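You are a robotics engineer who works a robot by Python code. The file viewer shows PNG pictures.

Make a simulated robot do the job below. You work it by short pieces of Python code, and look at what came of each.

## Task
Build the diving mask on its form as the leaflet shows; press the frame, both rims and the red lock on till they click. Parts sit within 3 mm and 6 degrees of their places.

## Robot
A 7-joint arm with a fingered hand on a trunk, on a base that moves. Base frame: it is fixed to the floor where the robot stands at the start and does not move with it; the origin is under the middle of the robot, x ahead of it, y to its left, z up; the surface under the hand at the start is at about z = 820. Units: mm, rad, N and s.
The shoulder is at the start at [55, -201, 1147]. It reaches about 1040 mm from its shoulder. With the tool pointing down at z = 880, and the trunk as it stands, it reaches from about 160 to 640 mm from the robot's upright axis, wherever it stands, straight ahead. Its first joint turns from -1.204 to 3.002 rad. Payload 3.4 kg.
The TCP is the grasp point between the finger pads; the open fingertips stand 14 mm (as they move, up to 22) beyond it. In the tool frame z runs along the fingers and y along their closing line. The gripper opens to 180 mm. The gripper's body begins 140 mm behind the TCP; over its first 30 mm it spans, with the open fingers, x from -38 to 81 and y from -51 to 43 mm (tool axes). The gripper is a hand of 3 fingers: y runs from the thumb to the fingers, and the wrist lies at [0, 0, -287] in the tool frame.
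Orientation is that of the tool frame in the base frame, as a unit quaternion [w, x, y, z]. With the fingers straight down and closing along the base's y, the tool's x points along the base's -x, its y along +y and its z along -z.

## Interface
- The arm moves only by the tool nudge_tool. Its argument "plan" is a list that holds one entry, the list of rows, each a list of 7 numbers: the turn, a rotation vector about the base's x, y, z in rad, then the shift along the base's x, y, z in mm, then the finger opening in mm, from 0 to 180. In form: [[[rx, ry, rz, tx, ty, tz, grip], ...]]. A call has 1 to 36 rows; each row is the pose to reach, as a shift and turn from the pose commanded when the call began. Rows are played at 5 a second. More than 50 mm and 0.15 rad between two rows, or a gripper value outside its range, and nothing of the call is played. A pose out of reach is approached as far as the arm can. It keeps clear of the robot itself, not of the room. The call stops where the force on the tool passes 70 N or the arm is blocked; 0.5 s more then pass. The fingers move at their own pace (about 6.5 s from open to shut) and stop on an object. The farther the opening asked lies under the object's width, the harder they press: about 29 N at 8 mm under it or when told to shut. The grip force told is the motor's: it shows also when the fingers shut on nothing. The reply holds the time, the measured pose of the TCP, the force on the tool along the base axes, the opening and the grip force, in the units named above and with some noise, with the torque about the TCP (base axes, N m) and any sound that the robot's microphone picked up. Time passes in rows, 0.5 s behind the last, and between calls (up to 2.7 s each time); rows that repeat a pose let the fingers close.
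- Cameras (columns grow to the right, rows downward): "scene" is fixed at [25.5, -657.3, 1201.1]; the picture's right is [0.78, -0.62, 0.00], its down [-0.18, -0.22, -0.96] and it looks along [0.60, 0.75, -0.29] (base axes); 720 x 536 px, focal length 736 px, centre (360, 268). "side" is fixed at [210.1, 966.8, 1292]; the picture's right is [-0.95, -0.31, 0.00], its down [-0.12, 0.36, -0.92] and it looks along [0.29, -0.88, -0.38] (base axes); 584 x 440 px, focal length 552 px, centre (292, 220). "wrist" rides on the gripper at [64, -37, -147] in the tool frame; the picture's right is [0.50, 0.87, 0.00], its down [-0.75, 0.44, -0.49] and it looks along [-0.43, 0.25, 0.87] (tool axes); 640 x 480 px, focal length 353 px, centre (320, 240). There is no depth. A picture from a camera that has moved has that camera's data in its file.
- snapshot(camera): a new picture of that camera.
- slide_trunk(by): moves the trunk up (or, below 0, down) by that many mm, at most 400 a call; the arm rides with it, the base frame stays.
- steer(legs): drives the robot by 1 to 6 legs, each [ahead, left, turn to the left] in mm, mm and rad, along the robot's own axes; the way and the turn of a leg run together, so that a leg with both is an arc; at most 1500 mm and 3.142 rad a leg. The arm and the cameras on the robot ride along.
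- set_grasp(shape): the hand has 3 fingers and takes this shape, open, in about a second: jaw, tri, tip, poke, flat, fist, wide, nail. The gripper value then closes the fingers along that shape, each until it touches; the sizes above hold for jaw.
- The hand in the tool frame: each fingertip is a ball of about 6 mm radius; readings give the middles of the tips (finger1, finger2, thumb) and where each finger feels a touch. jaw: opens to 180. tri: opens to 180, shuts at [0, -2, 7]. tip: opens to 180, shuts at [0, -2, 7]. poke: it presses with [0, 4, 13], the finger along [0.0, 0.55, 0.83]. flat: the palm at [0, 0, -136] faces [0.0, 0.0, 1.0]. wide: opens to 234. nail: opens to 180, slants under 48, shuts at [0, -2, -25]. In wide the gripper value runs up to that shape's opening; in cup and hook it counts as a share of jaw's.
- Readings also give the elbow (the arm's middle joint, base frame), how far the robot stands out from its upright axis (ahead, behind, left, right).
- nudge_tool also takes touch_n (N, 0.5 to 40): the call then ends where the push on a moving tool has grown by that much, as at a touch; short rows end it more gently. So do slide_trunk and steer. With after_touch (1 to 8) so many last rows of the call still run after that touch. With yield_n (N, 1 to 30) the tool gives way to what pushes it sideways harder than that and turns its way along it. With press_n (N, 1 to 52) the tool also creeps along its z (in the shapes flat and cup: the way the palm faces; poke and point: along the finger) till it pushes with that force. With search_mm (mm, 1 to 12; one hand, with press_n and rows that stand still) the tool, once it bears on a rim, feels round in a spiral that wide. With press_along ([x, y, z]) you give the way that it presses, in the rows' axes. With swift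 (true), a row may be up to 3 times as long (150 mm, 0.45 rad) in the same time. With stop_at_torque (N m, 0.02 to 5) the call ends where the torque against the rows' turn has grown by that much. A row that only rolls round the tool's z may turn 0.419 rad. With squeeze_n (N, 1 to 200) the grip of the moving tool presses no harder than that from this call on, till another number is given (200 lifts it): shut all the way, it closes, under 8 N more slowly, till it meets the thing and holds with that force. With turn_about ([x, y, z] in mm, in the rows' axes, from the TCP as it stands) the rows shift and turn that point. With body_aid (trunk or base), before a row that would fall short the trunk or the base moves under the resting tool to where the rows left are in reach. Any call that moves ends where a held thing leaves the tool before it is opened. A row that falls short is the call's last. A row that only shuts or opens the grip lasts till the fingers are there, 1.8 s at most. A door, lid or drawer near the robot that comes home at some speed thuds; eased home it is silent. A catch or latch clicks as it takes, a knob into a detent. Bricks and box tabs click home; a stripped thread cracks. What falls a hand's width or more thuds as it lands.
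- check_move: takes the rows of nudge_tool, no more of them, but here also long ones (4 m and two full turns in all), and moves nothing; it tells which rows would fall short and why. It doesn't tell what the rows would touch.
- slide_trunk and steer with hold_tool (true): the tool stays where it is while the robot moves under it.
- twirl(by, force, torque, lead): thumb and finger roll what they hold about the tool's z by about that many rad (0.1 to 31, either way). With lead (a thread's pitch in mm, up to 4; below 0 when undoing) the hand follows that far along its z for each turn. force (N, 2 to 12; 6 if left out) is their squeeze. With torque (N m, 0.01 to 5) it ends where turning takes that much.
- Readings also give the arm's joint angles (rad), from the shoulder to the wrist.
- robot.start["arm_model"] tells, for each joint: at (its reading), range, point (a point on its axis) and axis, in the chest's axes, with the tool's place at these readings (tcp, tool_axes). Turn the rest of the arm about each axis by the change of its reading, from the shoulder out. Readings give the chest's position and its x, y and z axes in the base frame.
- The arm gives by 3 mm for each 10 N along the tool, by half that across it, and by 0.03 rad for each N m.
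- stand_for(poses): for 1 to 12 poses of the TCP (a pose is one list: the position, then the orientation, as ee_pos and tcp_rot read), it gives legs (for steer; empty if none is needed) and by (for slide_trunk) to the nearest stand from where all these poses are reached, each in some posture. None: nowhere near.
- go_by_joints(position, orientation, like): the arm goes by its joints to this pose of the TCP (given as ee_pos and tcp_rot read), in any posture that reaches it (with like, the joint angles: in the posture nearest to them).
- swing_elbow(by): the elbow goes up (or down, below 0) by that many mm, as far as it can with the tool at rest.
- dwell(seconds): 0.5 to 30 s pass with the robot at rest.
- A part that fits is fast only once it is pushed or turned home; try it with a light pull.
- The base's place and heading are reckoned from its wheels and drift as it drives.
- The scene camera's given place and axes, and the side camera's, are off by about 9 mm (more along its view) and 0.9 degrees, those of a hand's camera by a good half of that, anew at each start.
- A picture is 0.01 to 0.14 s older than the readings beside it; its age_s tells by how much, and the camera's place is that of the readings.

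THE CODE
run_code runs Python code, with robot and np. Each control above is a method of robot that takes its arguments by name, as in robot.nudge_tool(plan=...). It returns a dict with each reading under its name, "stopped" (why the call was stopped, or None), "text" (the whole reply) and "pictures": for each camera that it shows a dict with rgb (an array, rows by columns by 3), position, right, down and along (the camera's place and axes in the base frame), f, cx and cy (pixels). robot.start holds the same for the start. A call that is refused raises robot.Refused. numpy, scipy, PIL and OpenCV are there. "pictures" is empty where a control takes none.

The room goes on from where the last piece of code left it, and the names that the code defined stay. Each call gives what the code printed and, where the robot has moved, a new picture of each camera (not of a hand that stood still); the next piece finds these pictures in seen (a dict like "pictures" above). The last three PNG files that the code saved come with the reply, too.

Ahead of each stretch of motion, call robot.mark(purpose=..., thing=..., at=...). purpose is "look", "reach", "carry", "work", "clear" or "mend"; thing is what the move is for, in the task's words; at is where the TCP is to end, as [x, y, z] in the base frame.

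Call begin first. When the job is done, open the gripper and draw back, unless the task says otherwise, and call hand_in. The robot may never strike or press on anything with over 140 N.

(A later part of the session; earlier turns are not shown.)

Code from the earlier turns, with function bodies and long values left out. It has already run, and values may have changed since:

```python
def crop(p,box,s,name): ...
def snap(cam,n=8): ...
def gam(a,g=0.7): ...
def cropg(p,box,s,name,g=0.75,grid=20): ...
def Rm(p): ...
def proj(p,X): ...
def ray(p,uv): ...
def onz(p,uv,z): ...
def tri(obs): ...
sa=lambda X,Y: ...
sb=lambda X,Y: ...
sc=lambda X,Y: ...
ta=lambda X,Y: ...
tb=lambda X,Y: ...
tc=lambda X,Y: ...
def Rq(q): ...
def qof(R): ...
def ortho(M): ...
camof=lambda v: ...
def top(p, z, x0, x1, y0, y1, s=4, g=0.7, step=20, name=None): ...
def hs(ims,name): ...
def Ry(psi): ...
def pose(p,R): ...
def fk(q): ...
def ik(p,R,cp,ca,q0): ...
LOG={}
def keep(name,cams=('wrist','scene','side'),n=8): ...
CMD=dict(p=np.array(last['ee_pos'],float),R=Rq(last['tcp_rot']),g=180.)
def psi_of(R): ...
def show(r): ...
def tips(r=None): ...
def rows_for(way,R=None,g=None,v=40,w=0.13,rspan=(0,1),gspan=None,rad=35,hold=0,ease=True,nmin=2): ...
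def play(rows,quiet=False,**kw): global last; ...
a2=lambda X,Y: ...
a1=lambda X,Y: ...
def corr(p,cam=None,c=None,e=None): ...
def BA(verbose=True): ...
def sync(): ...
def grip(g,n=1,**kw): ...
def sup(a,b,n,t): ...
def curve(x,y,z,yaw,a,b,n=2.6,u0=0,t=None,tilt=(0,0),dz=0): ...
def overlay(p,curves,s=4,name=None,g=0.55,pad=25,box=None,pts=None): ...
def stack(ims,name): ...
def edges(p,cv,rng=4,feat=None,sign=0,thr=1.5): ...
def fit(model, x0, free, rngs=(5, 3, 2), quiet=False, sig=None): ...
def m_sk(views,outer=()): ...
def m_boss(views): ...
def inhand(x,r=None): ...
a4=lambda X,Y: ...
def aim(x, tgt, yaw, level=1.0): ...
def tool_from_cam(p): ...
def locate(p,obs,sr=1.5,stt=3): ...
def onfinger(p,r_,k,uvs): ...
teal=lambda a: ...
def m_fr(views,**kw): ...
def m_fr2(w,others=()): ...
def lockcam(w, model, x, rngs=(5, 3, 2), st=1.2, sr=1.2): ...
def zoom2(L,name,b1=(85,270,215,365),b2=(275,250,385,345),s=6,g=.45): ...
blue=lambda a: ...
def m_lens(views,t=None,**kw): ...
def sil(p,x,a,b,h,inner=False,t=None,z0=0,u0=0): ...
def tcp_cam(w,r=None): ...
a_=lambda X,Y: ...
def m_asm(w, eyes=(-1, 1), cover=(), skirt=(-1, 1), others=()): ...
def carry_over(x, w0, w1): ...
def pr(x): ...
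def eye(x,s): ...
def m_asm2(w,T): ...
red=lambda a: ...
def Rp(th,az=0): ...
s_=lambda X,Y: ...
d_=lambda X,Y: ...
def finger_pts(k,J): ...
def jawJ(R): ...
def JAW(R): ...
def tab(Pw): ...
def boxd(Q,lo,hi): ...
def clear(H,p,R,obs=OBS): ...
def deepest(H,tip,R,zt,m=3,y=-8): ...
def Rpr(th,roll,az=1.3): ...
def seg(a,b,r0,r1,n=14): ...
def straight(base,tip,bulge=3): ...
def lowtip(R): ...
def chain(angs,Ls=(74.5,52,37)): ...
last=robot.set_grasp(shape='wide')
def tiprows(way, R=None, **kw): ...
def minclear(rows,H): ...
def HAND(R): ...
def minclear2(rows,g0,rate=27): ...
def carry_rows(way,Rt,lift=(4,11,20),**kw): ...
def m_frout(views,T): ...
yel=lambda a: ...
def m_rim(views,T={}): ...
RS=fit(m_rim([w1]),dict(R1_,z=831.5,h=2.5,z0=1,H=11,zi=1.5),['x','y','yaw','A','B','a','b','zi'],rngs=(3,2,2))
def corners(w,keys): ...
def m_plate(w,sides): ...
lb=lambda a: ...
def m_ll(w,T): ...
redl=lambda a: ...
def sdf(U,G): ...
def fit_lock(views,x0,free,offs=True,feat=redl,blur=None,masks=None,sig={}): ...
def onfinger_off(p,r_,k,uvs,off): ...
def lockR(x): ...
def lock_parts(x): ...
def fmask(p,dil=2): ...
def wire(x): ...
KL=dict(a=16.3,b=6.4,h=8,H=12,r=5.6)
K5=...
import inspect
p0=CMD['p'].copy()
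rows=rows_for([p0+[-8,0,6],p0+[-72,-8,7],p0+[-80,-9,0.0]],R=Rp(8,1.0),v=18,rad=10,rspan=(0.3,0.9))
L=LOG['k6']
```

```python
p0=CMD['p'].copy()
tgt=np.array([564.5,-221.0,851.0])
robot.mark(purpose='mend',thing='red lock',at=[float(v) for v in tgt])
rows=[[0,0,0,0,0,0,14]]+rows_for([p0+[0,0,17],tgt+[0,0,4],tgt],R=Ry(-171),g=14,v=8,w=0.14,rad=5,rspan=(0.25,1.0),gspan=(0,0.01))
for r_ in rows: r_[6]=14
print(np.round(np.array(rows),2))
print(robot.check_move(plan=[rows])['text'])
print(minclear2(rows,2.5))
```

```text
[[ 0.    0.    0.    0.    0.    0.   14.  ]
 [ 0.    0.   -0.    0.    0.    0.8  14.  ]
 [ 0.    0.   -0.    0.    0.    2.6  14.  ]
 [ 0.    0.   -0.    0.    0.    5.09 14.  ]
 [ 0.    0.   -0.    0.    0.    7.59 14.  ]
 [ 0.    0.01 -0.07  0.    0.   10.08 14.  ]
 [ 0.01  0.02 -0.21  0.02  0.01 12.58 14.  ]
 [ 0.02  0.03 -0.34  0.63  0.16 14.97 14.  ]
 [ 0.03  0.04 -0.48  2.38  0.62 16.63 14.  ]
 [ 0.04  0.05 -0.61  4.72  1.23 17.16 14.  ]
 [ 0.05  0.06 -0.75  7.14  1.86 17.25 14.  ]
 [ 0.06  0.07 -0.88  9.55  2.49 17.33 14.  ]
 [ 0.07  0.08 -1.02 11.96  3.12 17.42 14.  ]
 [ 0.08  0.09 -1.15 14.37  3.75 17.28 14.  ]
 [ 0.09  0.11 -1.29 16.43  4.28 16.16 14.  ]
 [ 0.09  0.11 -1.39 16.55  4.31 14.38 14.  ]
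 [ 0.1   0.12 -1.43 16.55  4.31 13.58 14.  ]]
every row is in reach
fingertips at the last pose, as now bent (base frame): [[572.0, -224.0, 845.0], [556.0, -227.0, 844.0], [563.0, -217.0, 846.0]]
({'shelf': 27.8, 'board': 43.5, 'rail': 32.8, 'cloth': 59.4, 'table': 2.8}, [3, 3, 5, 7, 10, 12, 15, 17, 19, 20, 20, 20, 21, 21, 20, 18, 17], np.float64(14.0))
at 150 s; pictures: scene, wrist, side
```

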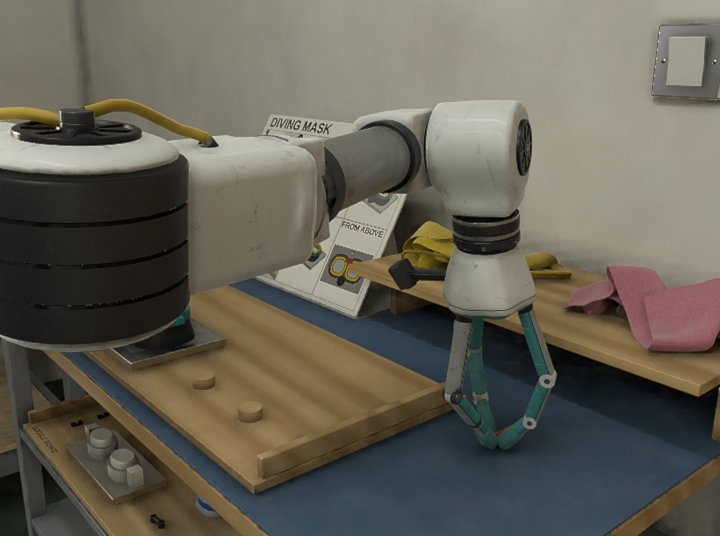

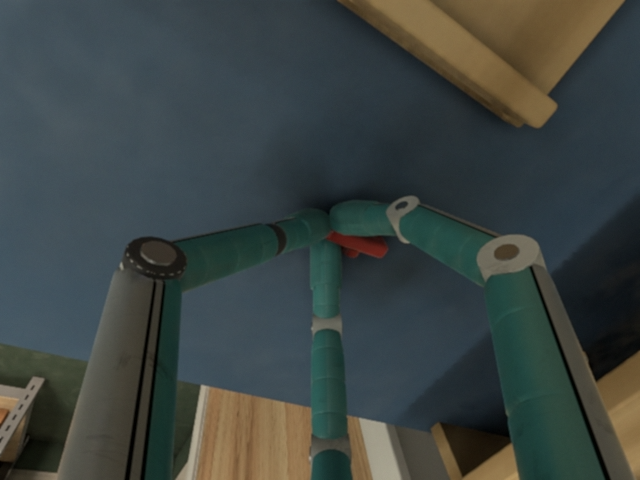

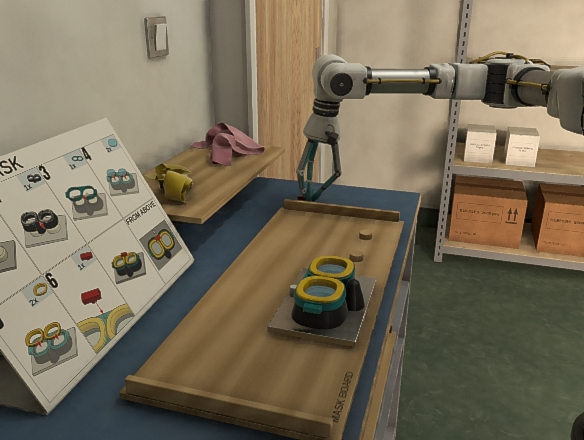

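```python
from scipy.spatial.transform import Rotation as Rot
p0=CMD['p'].copy(); d=tgt-p0
rv=(Ry(-171)*CMD['R'].inv()).as_rotvec()
rows=[[0,0,0,0,0,0,14],[0,0,0,0,0,1,14],[0,0,0,0,0,5,14],[0,0,0,0,0,11,14]]
ss=[0.04,0.13,0.23,0.33,0.43,0.53,0.63,0.73,0.83,0.92,0.98,1.0]
for s in ss:
    z=16.5 if s<0.8 else 16.5+(d[2]-16.5)*(s-0.8)/0.2
    rows.append([*(rv*s),d[0]*s,d[1]*s,z,14])
rows=[[float(v) for v in r_] for r_ in rows]
play(rows)
keep('k7')
print(tips())
L=LOG['k7']
cropg(L['wrist'],(270,170,390,270),8,'a.png',0.6,10)
cropg(L['scene'],(470,405,550,465),12,'b.png',0.6,10)
```

```text
clock: 154.1
ee_pos: [563.2, -221.4, 851.7]
tcp_rot: [0.0, 0.997, 0.079, -0.002]
wrist_force: [-0.2, -0.7, 0.5]
wrist_torque: [-0.02, 0.02, -0.07]
finger_gap: 13.0
gripper_force: 0.1
fingertips: [[10.3, 5.9, 7.3], [-11.6, 7.3, 7.3], [-0.9, -12.3, 7.4]]
joint angles: [1.497, 1.098, -1.306, 1.504, 1.473, -1.663, 1.806]
elbow: [197.1, -260.0, 1117.1]
joints allow a turn about the tool's z of: [1.222, -4.712]
chest position: [-22.5, 262.6, 1148.2]
psi -170.94 z axis [   -4.    -0. -1000.] cmd [ 564.5 -221.   851. ] stopped: None
[[ 574.27 -225.61  844.36]
 [ 552.87 -230.44  844.44]
 [ 560.34 -209.4   844.31]]
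at 154 s; pictures: scene, wrist, side, a.png, b.png
```

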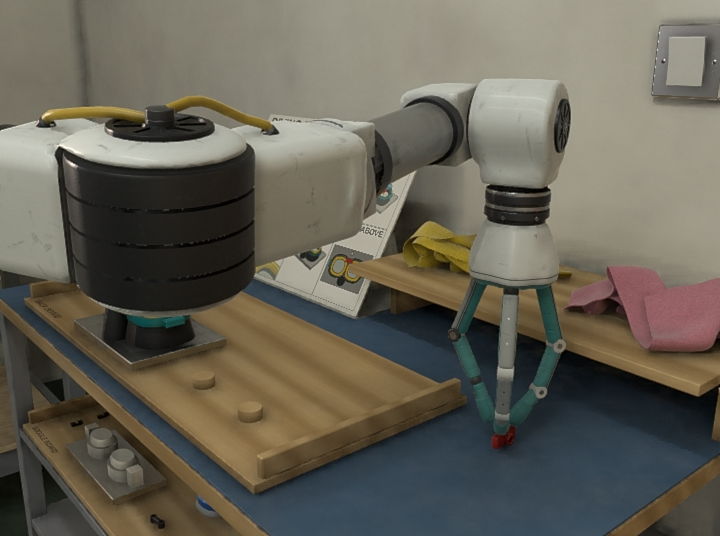

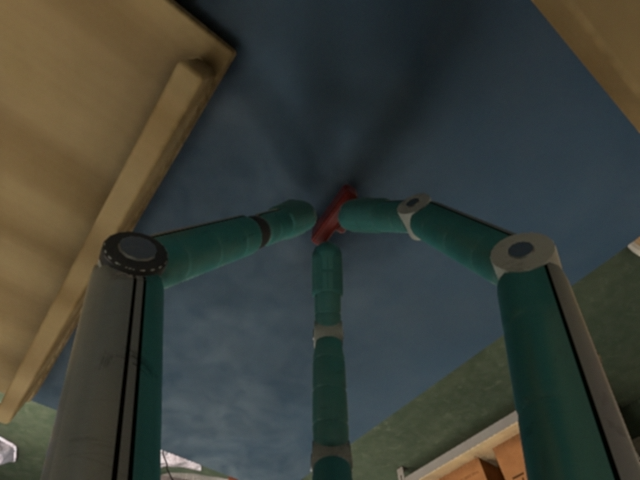

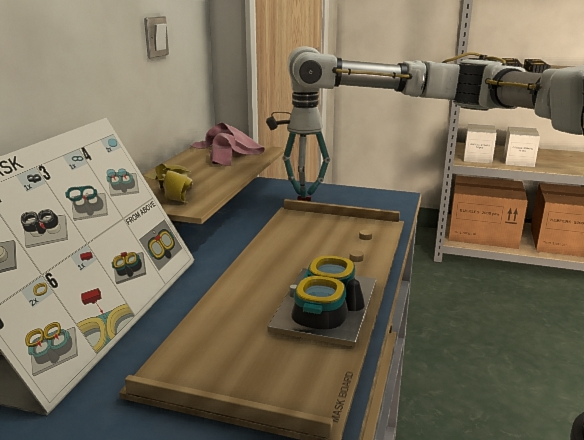

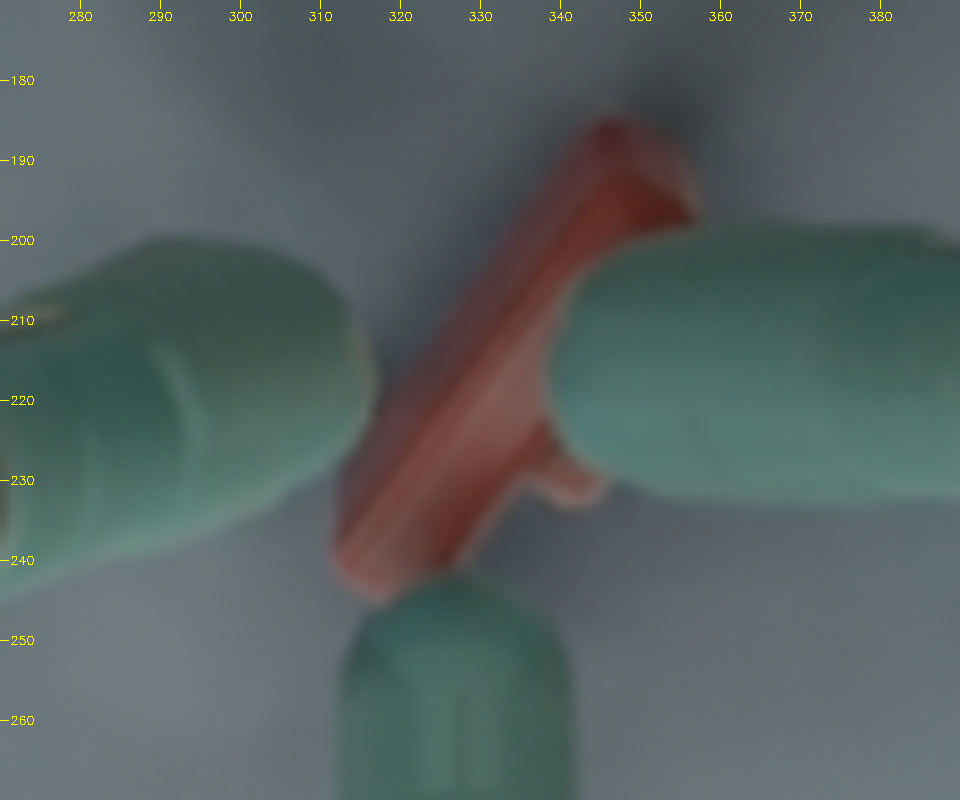

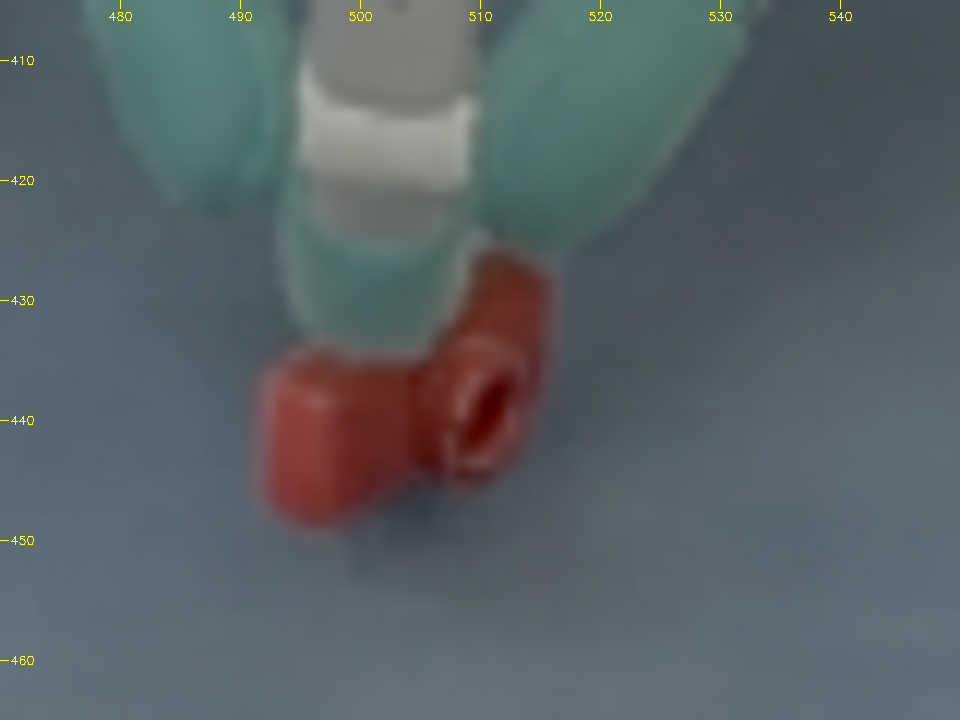

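```python
L=LOG['k7']
x0=dict(K5); x0.update(x=564,y=-227,z=827,yaw=12,pitch=0,roll=-90)
views=[L['wrist'],L['scene']]
ms=[fmask(v,2) for v in views]
out=fit_lock(views,x0,['x','y','yaw'],masks=ms)
print(out)
```

```text
{'a': 16.3, 'b': 6.4, 'h': 8.0, 'H': 12.0, 'r': 5.6, 'x': 568.35, 'y': -223.26, 'z': 827.0, 'yaw': 5.83, 'pitch': 0.0, 'roll': -90.0} cost 30.9 [-1.2  9.9  0.5  2.8]
{'a': 16.3, 'b': 6.4, 'h': 8, 'H': 12, 'r': 5.6, 'x': np.float64(568.3545127774281), 'y': np.float64(-223.25611764126555), 'z': 827, 'yaw': np.float64(5.832601551431032), 'pitch': 0, 'roll': -90}
at 154 s; pictures: none, as the robot has not moved
```

```python
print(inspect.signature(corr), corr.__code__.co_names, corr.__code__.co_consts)
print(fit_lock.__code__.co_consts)
def circ(p,C,r):
    d=C-np.array(p['position']); d/=np.linalg.norm(d)
    a=np.cross(d,[0,0.3,1]); a/=np.linalg.norm(a); b=np.cross(d,a)
    t=np.linspace(0,2*np.pi,40)
    return C+r*(np.outer(np.cos(t),a)+np.outer(np.sin(t),b))
w=L['wrist']
print(w.keys())
K7=fit_lock([w],x0,['x','y','yaw'],offs=False,masks=[ms[0]])
K7b=fit_lock([w],K7,['x','y','yaw','a','h','H','r'],offs=False,masks=[ms[0]])
T=tips(L['r'])
overlay(w,wire(K7b)+[circ(w,c,6) for c in T],s=8,name='a.png',box=(270,170,390,270))
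s=L['scene']
overlay(s,wire(K7b)+[circ(s,c,6) for c in T],s=12,name='b.png',box=(470,400,550,465))
```

```text
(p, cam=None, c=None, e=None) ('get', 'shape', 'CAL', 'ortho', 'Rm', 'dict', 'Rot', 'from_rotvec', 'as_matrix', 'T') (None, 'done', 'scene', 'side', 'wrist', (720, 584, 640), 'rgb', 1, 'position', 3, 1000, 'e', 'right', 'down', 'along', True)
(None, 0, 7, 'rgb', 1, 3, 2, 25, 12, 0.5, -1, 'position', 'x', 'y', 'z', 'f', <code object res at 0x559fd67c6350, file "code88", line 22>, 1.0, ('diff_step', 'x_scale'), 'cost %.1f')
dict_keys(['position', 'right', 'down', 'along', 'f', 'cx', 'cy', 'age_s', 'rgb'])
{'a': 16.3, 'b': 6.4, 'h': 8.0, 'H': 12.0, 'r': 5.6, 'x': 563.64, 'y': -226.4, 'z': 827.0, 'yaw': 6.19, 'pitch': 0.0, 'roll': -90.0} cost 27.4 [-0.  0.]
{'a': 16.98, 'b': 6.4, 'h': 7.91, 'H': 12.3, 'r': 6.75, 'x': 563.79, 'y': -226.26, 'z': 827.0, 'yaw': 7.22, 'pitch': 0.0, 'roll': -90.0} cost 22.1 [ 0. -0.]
at 154 s; pictures: a.png, b.png
```

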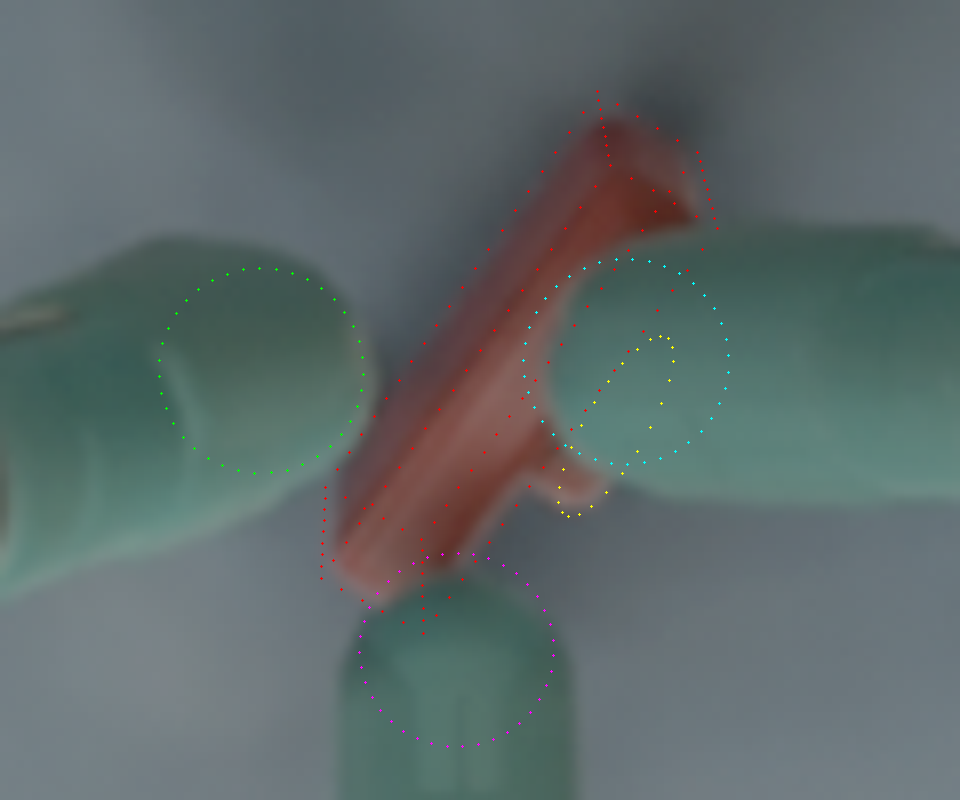

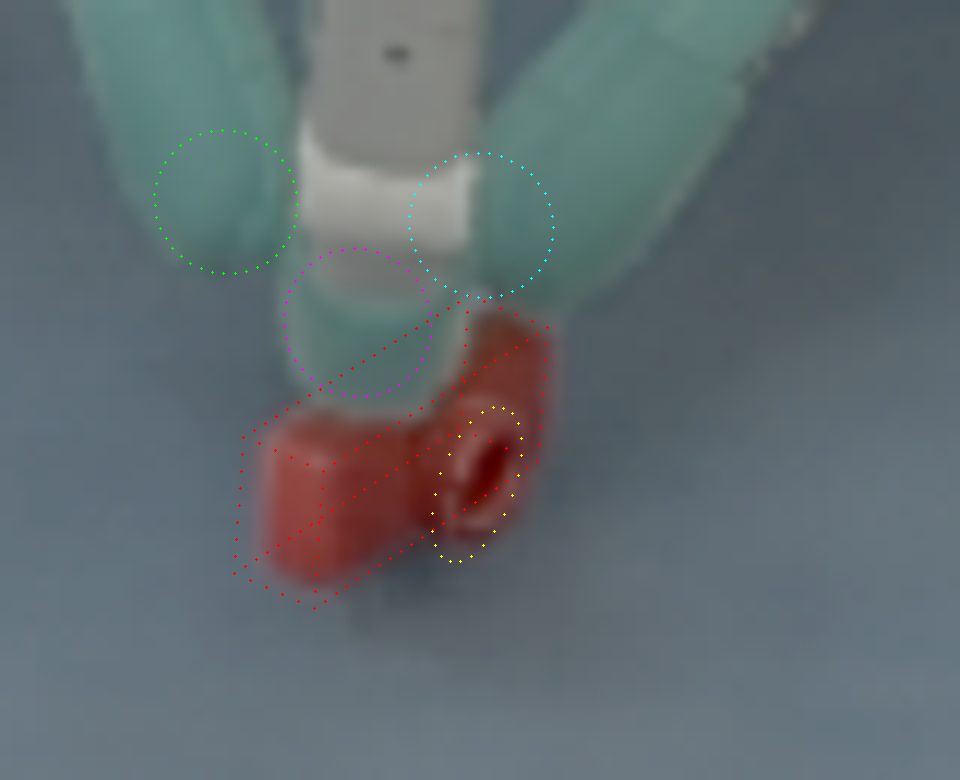

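```python
w=L['wrist']
B=np.array([onz(w,uv,844.6) for uv in [(353.5,215),(327,257),(302,216)]]).reshape(3,3)
print(B, B.mean(0), tcp_cam(w,L['r']))
Kx=dict(K7b); Kx.update(a=15.5,b=6,h=7,H=11.5,r=5.4,z=826.4,yaw=7.0,x=563.5,y=-226.4)
overlay(w,wire(Kx)+[circ(w,c,7) for c in B],s=8,name='a.png',box=(270,170,390,280))
overlay(s,wire(Kx)+[circ(s,c,7) for c in B],s=12,name='b.png',box=(470,400,550,465))
ax=np.array([np.cos(np.radians(7)),np.sin(np.radians(7)),0]); un=np.array([ax[1],-ax[0],0])
C=np.array([563.5,-226.4,826.4])
print((B-C)@ax,(B-C)@un)
```

```text
[[ 574.1  -234.41  844.6 ]
 [ 547.59 -239.77  844.6 ]
 [ 558.01 -215.47  844.6 ]] [ 559.9  -229.88  844.6 ] [ 562.62 -222.38  852.05]
[  9.55 -17.42  -4.12] [  9.24  11.33 -11.52]
at 154 s; pictures: a.png, b.png
```

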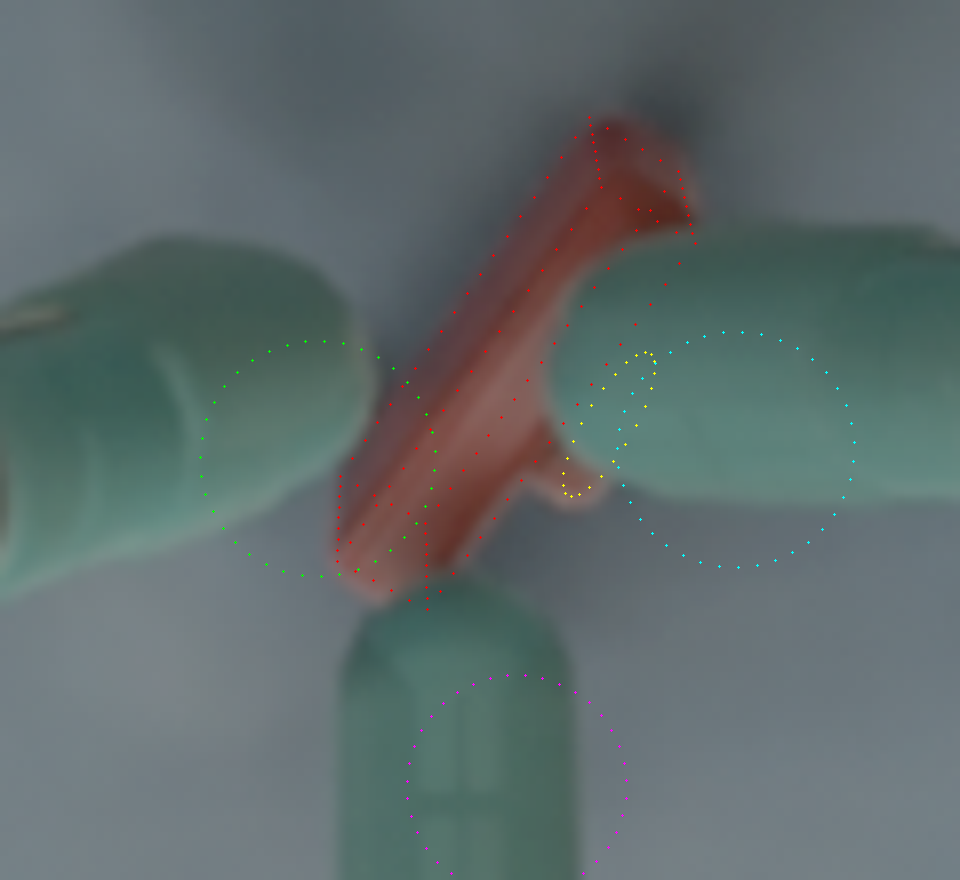

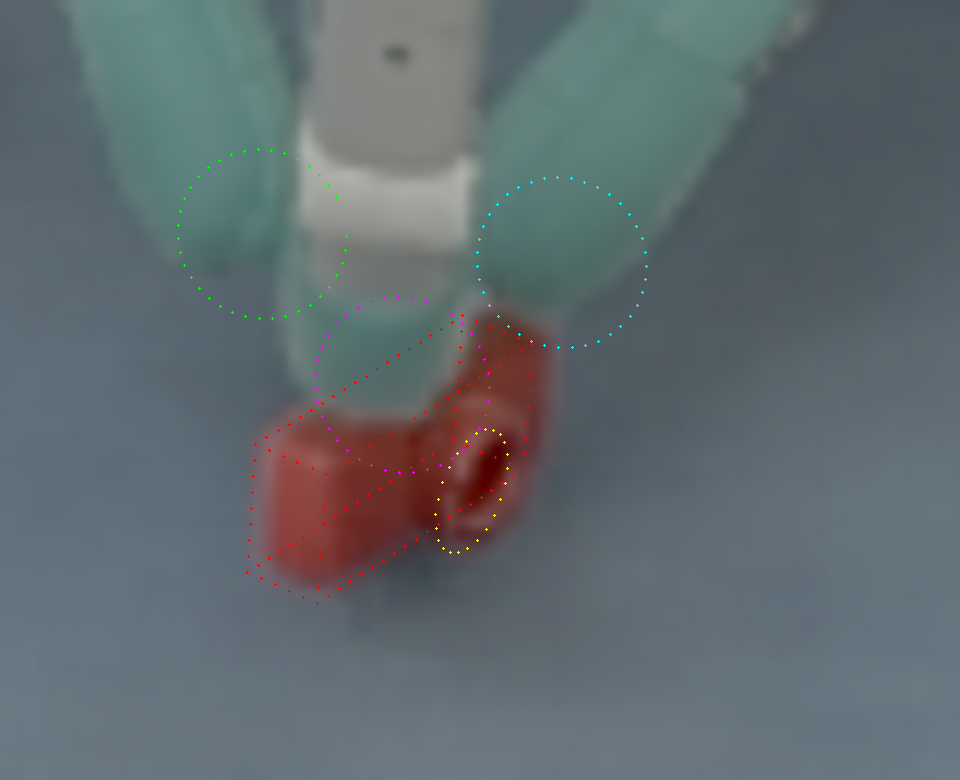

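```python
wc=corr(w)
B=np.array([onz(wc,uv,844.6) for uv in [(353.5,215),(327,257),(302,216)]]).reshape(3,3)
print(B, B.mean(0))
Kx.update(y=-226.6,x=563.4)
overlay(w,wire(Kx)+[circ(w,c,7) for c in B],s=8,name='a.png',box=(270,170,390,280))
overlay(s,wire(Kx)+[circ(s,c,7) for c in B],s=12,name='b.png',box=(470,400,550,465))
C=np.array([Kx['x'],Kx['y'],826.4])
print((B-C)@ax,(B-C)@un)
```

```text
[[ 575.99 -227.34  844.6 ]
 [ 550.32 -232.48  844.6 ]
 [ 560.43 -208.94  844.6 ]] [ 562.25 -222.92  844.6 ]
[ 12.4  -13.69  -0.8 ] [  2.27   4.24 -17.89]
at 154 s; pictures: a.png, b.png
```

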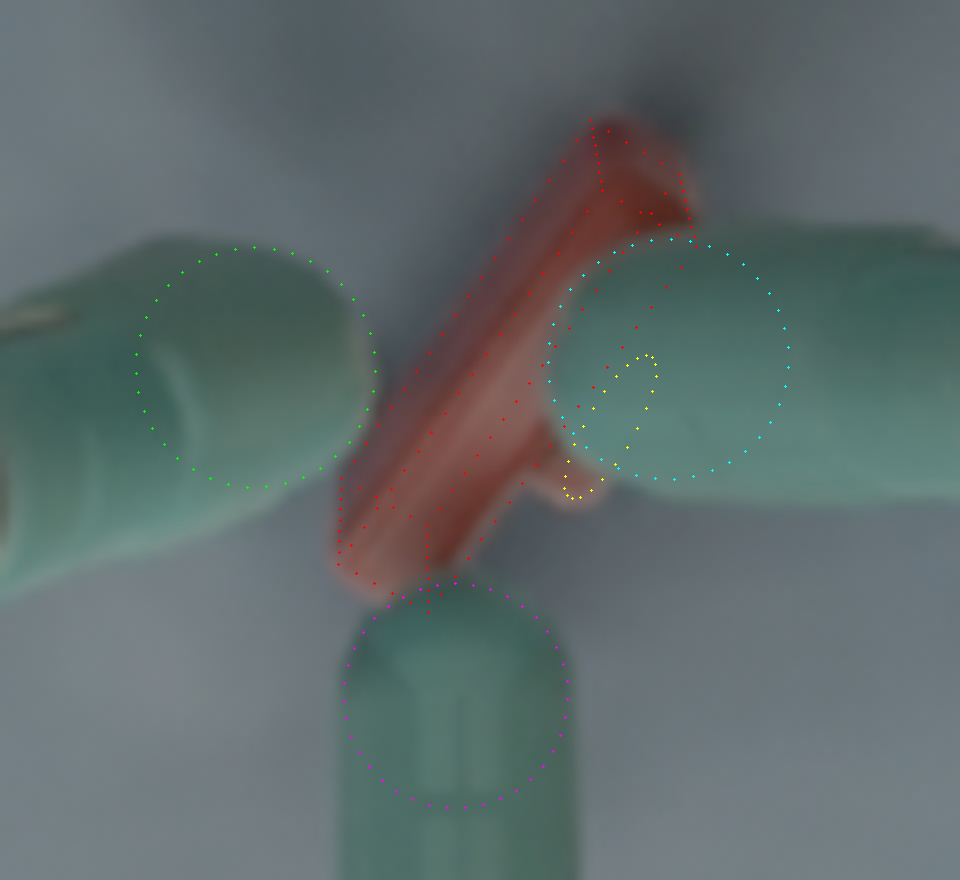

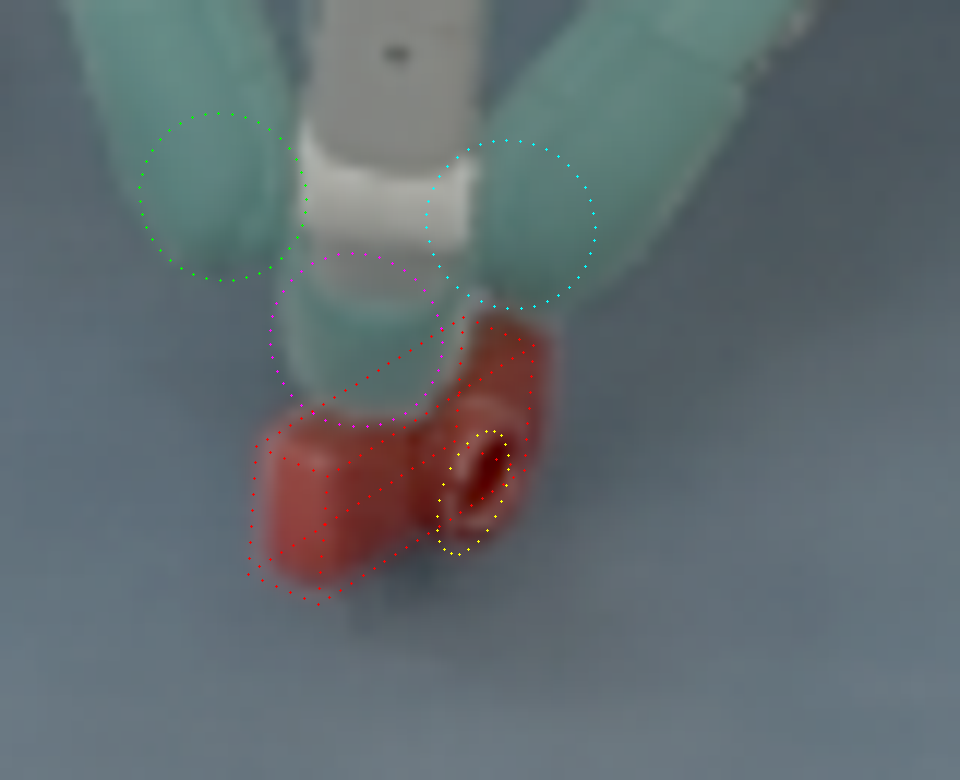

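```python
d=0.8*ax-2.4*un; dy=np.radians(-3.3)
robot.mark(purpose='mend',thing='red lock',at=[float(v) for v in CMD['p']+d+[0,0,-5.6]])
rows=[[0,0,dy*0.5,d[0]*0.5,d[1]*0.5,-1,14],[0,0,dy,d[0],d[1],-2.5,14],[0,0,dy,d[0],d[1],-4,14],[0,0,dy,d[0],d[1],-5,14],[0,0,dy,d[0],d[1],-5.6,14]]
rows=[[float(v) for v in r_] for r_ in rows]
play(rows)
keep('k8'); L=LOG['k8']
cropg(L['wrist'],(270,170,390,280),8,'a.png',0.6,10)
cropg(L['scene'],(470,405,550,465),12,'b.png',0.6,10)
```

```text
clock: 155.1
ee_pos: [563.8, -219.3, 848.6]
tcp_rot: [0.001, 0.999, 0.049, -0.001]
wrist_force: [0.0, -0.6, 3.8]
wrist_torque: [-0.06, -0.01, 0.02]
finger_gap: 13.3
gripper_force: 0.0
fingertips: [[10.3, 5.9, 7.3], [-11.6, 7.3, 7.3], [-0.9, -12.3, 7.4]]
touch: [[10.9, 6.6, 15.5], [-10.9, 7.2, 15.2], -]
joint angles: [1.487, 1.096, -1.302, 1.513, 1.464, -1.653, 1.873]
elbow: [194.3, -257.5, 1114.0]
joints allow a turn about the tool's z of: [1.047, -4.712]
chest position: [-22.8, 262.8, 1148.3]
psi -174.38 z axis [   -2.    -2. -1000.] cmd [ 565.   -218.52  845.4 ] stopped: None
at 155 s; pictures: scene, wrist, side, a.png, b.png
```

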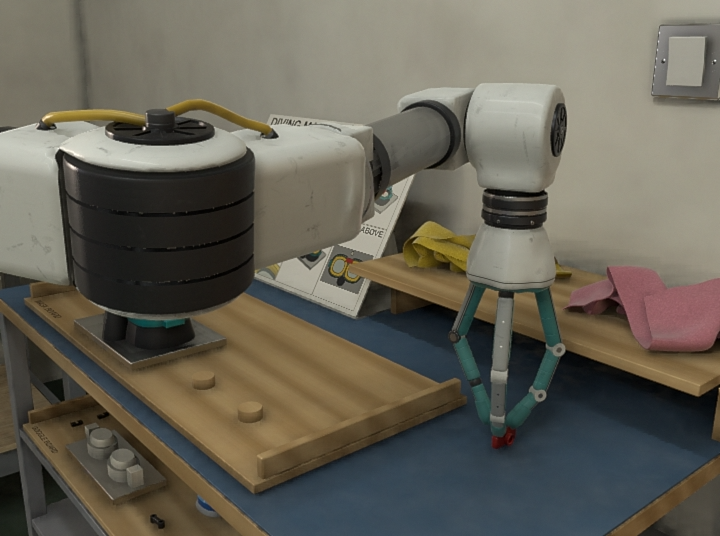

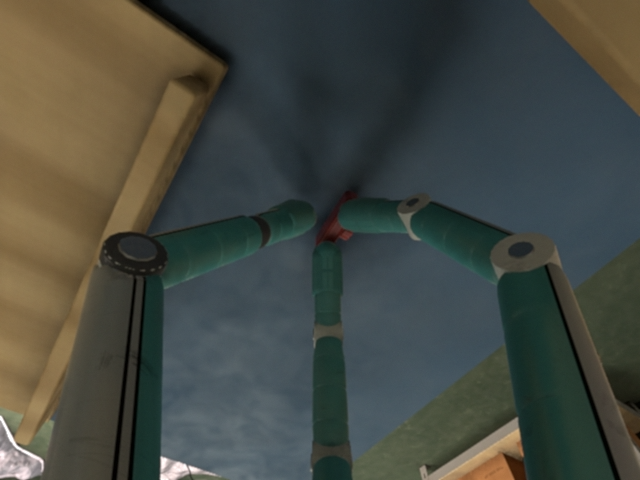

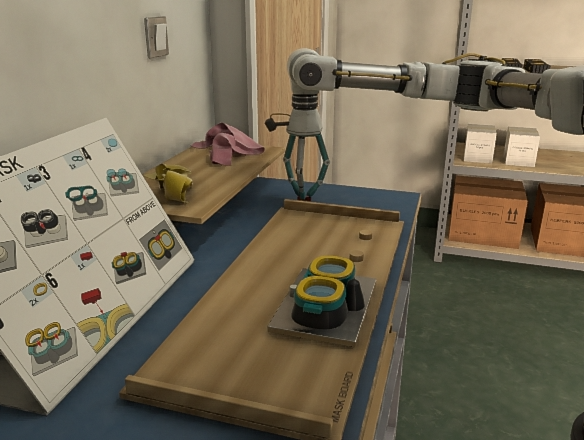

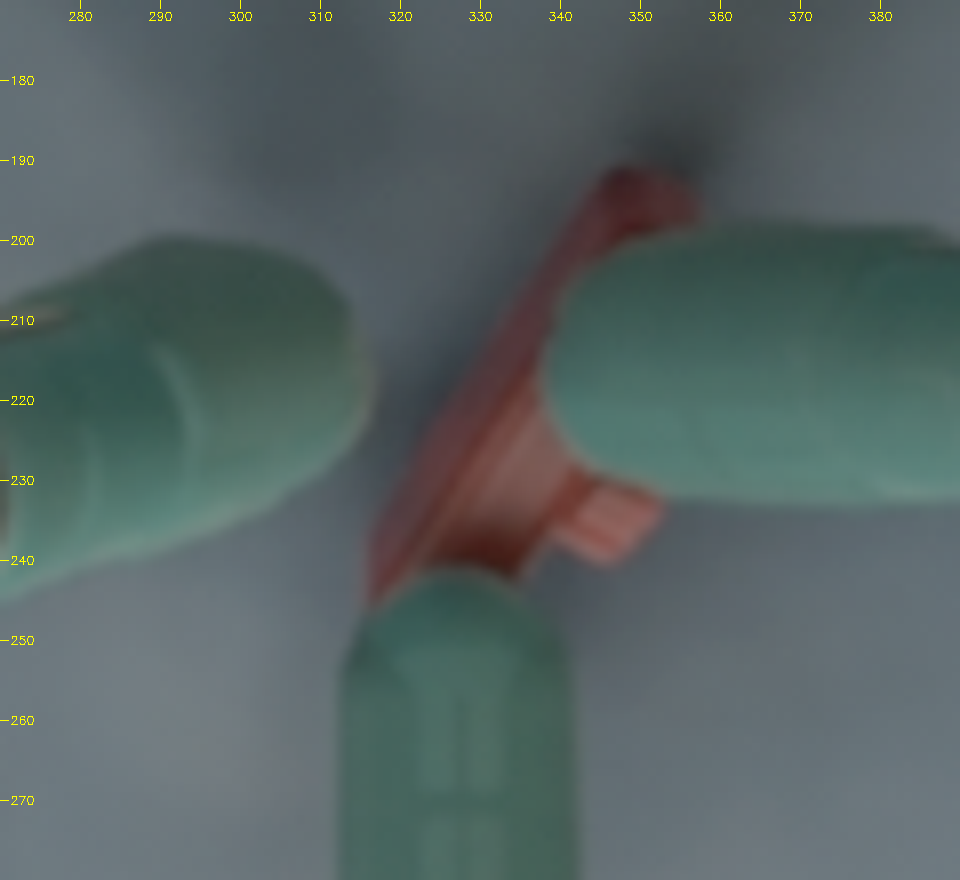

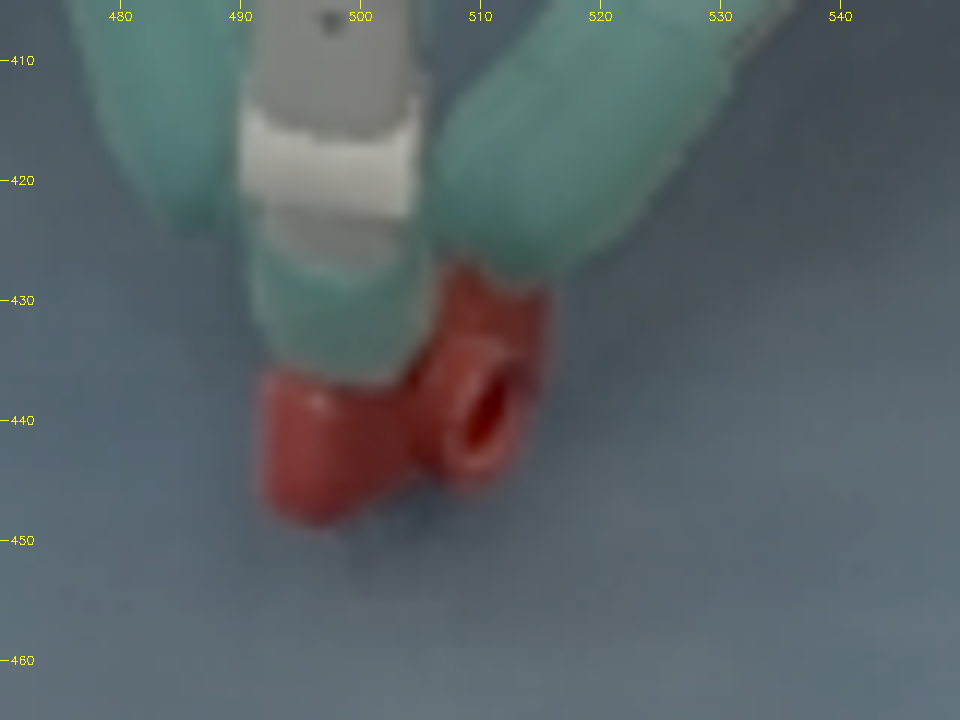

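```python
robot.mark(purpose='mend',thing='red lock',at=[float(v) for v in CMD['p']+19*un+[0,0,2]])
us=[0.8,2,3.5,5,6.5,8,9.5,10.5]; zs=[0.4,0.8,1.4,2.0,2.4,2.7,2.9,2.9]
rows=[[0,0,0,float(u*un[0]),float(u*un[1]),z,14] for u,z in zip(us,zs)]
play(rows)
keep('k9'); L=LOG['k9']
cropg(L['wrist'],(270,170,390,280),8,'a.png',0.6,10)
cropg(L['scene'],(475,405,555,465),12,'b.png',0.6,10)
```

```text
clock: 157.3
ee_pos: [564.2, -229.1, 849.3]
tcp_rot: [0.001, 0.999, 0.049, -0.001]
wrist_force: [-0.5, 0.2, 0.8]
wrist_torque: [0.01, 0.0, 0.01]
finger_gap: 13.3
gripper_force: 0.1
fingertips: [[10.3, 5.9, 7.3], [-11.6, 7.3, 7.3], [-0.9, -12.3, 7.4]]
touch: [[13.4, 2.6, 15.1], [-14.4, 3.4, 15.3], -]
joint angles: [1.518, 1.101, -1.34, 1.485, 1.478, -1.641, 1.847]
elbow: [194.6, -258.6, 1118.7]
joints allow a turn about the tool's z of: [1.047, -4.712]
chest position: [-22.3, 262.9, 1147.5]
psi -174.38 z axis [   -2.    -2. -1000.] cmd [ 566.28 -228.94  848.3 ] stopped: None
at 158 s; pictures: scene, wrist, side, a.png, b.png
```

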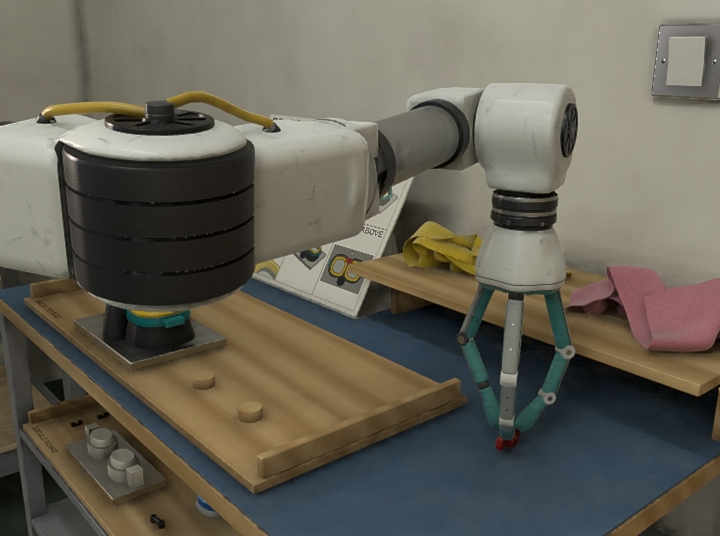

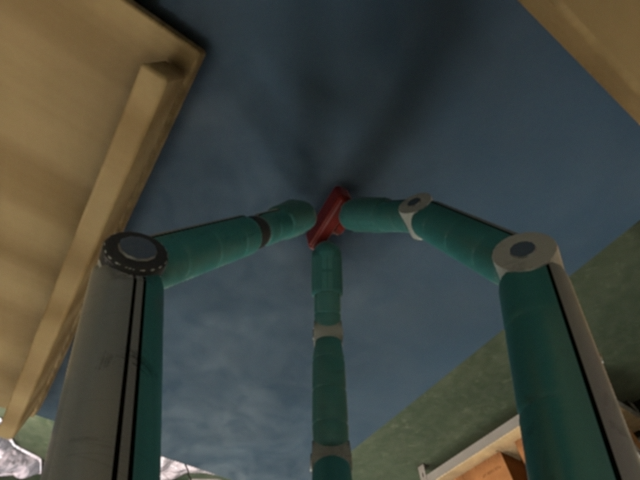

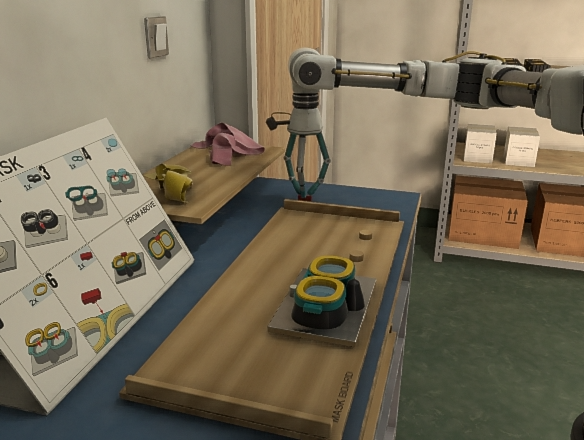

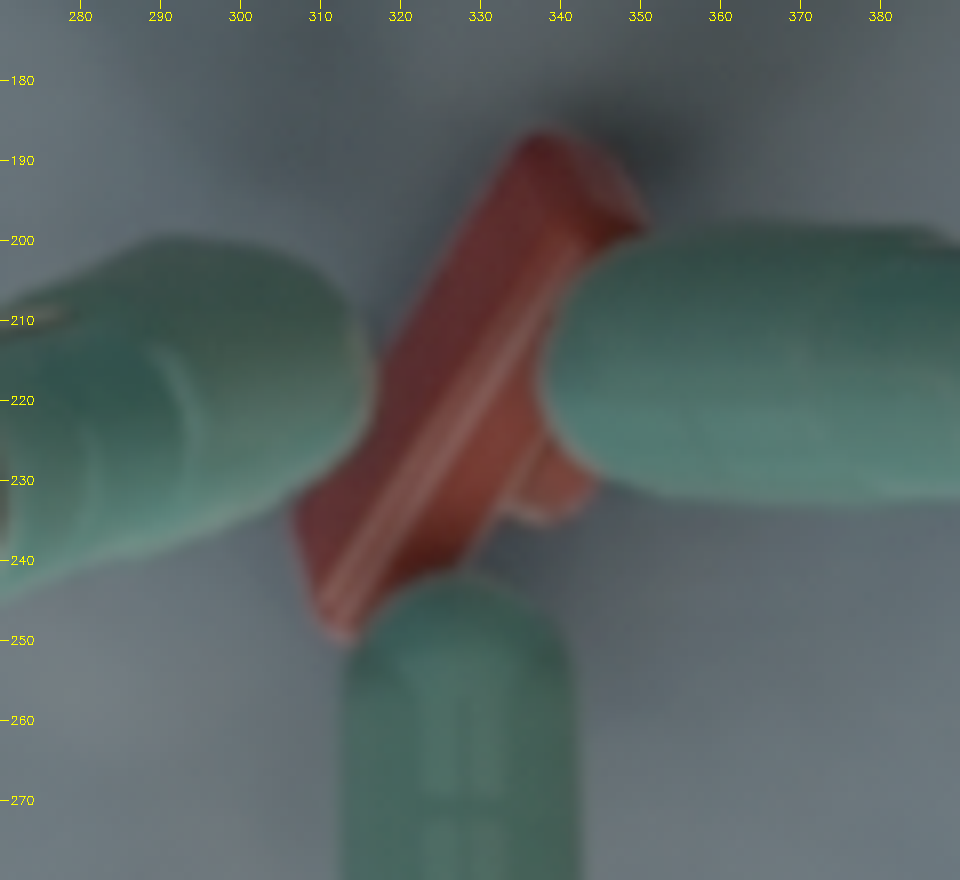

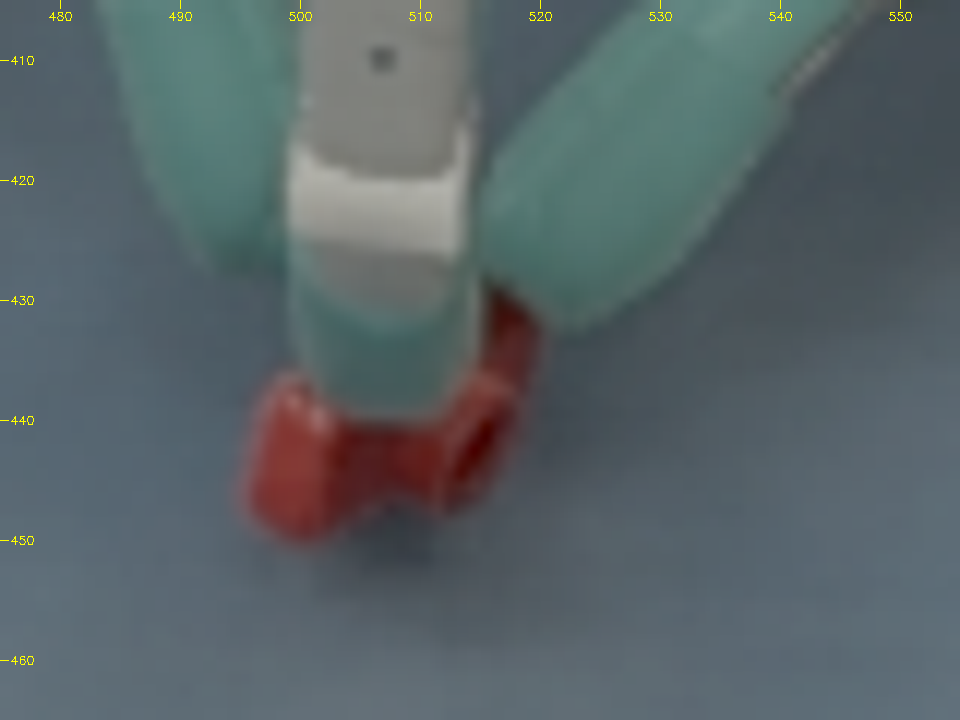

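```python
S0=dict(Kx); S0.update(a=16.3,b=6.5,h=7.8,H=12.2,r=5.8,z=826.8)
res={}
for k in ['k7','k8','k9']:
    L=LOG[k]; w=L['wrist']; s=L['scene']
    x0=dict(S0)
    if k=='k9': x0.update(y=-231,z=827.8,roll=-68)
    res[k]=fit_lock([w,s],x0,['x','y','z','yaw','roll'],offs=False,masks=[fmask(w,2),fmask(s,1)])
    res[k+'s']=fit_lock([s],res[k],['y','z','roll'],offs=False,masks=[fmask(s,1)])
    print(k,tcp_cam(w,L['r']),L['r']['ee_pos'])
L=LOG['k9']
overlay(L['wrist'],wire(res['k9']),s=8,name='a.png',box=(270,170,390,280))
overlay(L['scene'],wire(res['k9']),s=12,name='b.png',box=(475,405,555,465))
for k in ['k8','k9']:
    x=res[k]; R=lockR(x); c=np.array([x['x'],x['y'],x['z']])
    piv=c+R.apply([0,x['r'],x['h']/2-x['H']]); E=c+R.apply([0,-x['b'],x['h']/2])
    print(k,'pivot',piv,'E',E)
```

```text
{'a': 16.3, 'b': 6.5, 'h': 7.8, 'H': 12.2, 'r': 5.8, 'x': 563.87, 'y': -226.51, 'z': 827.02, 'yaw': 5.32, 'pitch': 0.0, 'roll': -87.32} cost 42.2 [-0.  0.  0.  0.]
{'a': 16.3, 'b': 6.5, 'h': 7.8, 'H': 12.2, 'r': 5.8, 'x': 563.87, 'y': -227.69, 'z': 827.49, 'yaw': 5.32, 'pitch': 0.0, 'roll': -92.24} cost 8.3 [-0.  0.]
k7 [ 562.62 -222.38  852.05] [563.2, -221.4, 851.7]
{'a': 16.3, 'b': 6.5, 'h': 7.8, 'H': 12.2, 'r': 5.8, 'x': 561.86, 'y': -227.49, 'z': 827.35, 'yaw': 4.47, 'pitch': 0.0, 'roll': -82.29} cost 69.9 [-0.  0.  0.  0.]
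{'a': 16.3, 'b': 6.5, 'h': 7.8, 'H': 12.2, 'r': 5.8, 'x': 561.86, 'y': -229.32, 'z': 828.55, 'yaw': 4.47, 'pitch': 0.0, 'roll': -90.53} cost 13.2 [-0.  0.]
k8 [ 561.53 -219.56  849.11] [563.8, -219.3, 848.6]
{'a': 16.3, 'b': 6.5, 'h': 7.8, 'H': 12.2, 'r': 5.8, 'x': 563.38, 'y': -232.5, 'z': 828.02, 'yaw': 5.86, 'pitch': 0.0, 'roll': -77.57} cost 45.1 [-0.  0.  0.  0.]
{'a': 16.3, 'b': 6.5, 'h': 7.8, 'H': 12.2, 'r': 5.8, 'x': 563.38, 'y': -233.06, 'z': 828.18, 'yaw': 5.86, 'pitch': 0.0, 'roll': -82.88} cost 21.8 [-0.  0.]
k9 [ 564.01 -230.46  849.33] [564.2, -229.1, 849.3]
k8 pivot [ 562.44 -234.91  820.49] E [ 561.62 -224.5   834.32]
k9 pivot [ 564.08 -239.32  820.57] E [ 563.14 -230.11  835.21]
at 158 s; pictures: a.png, b.png
```

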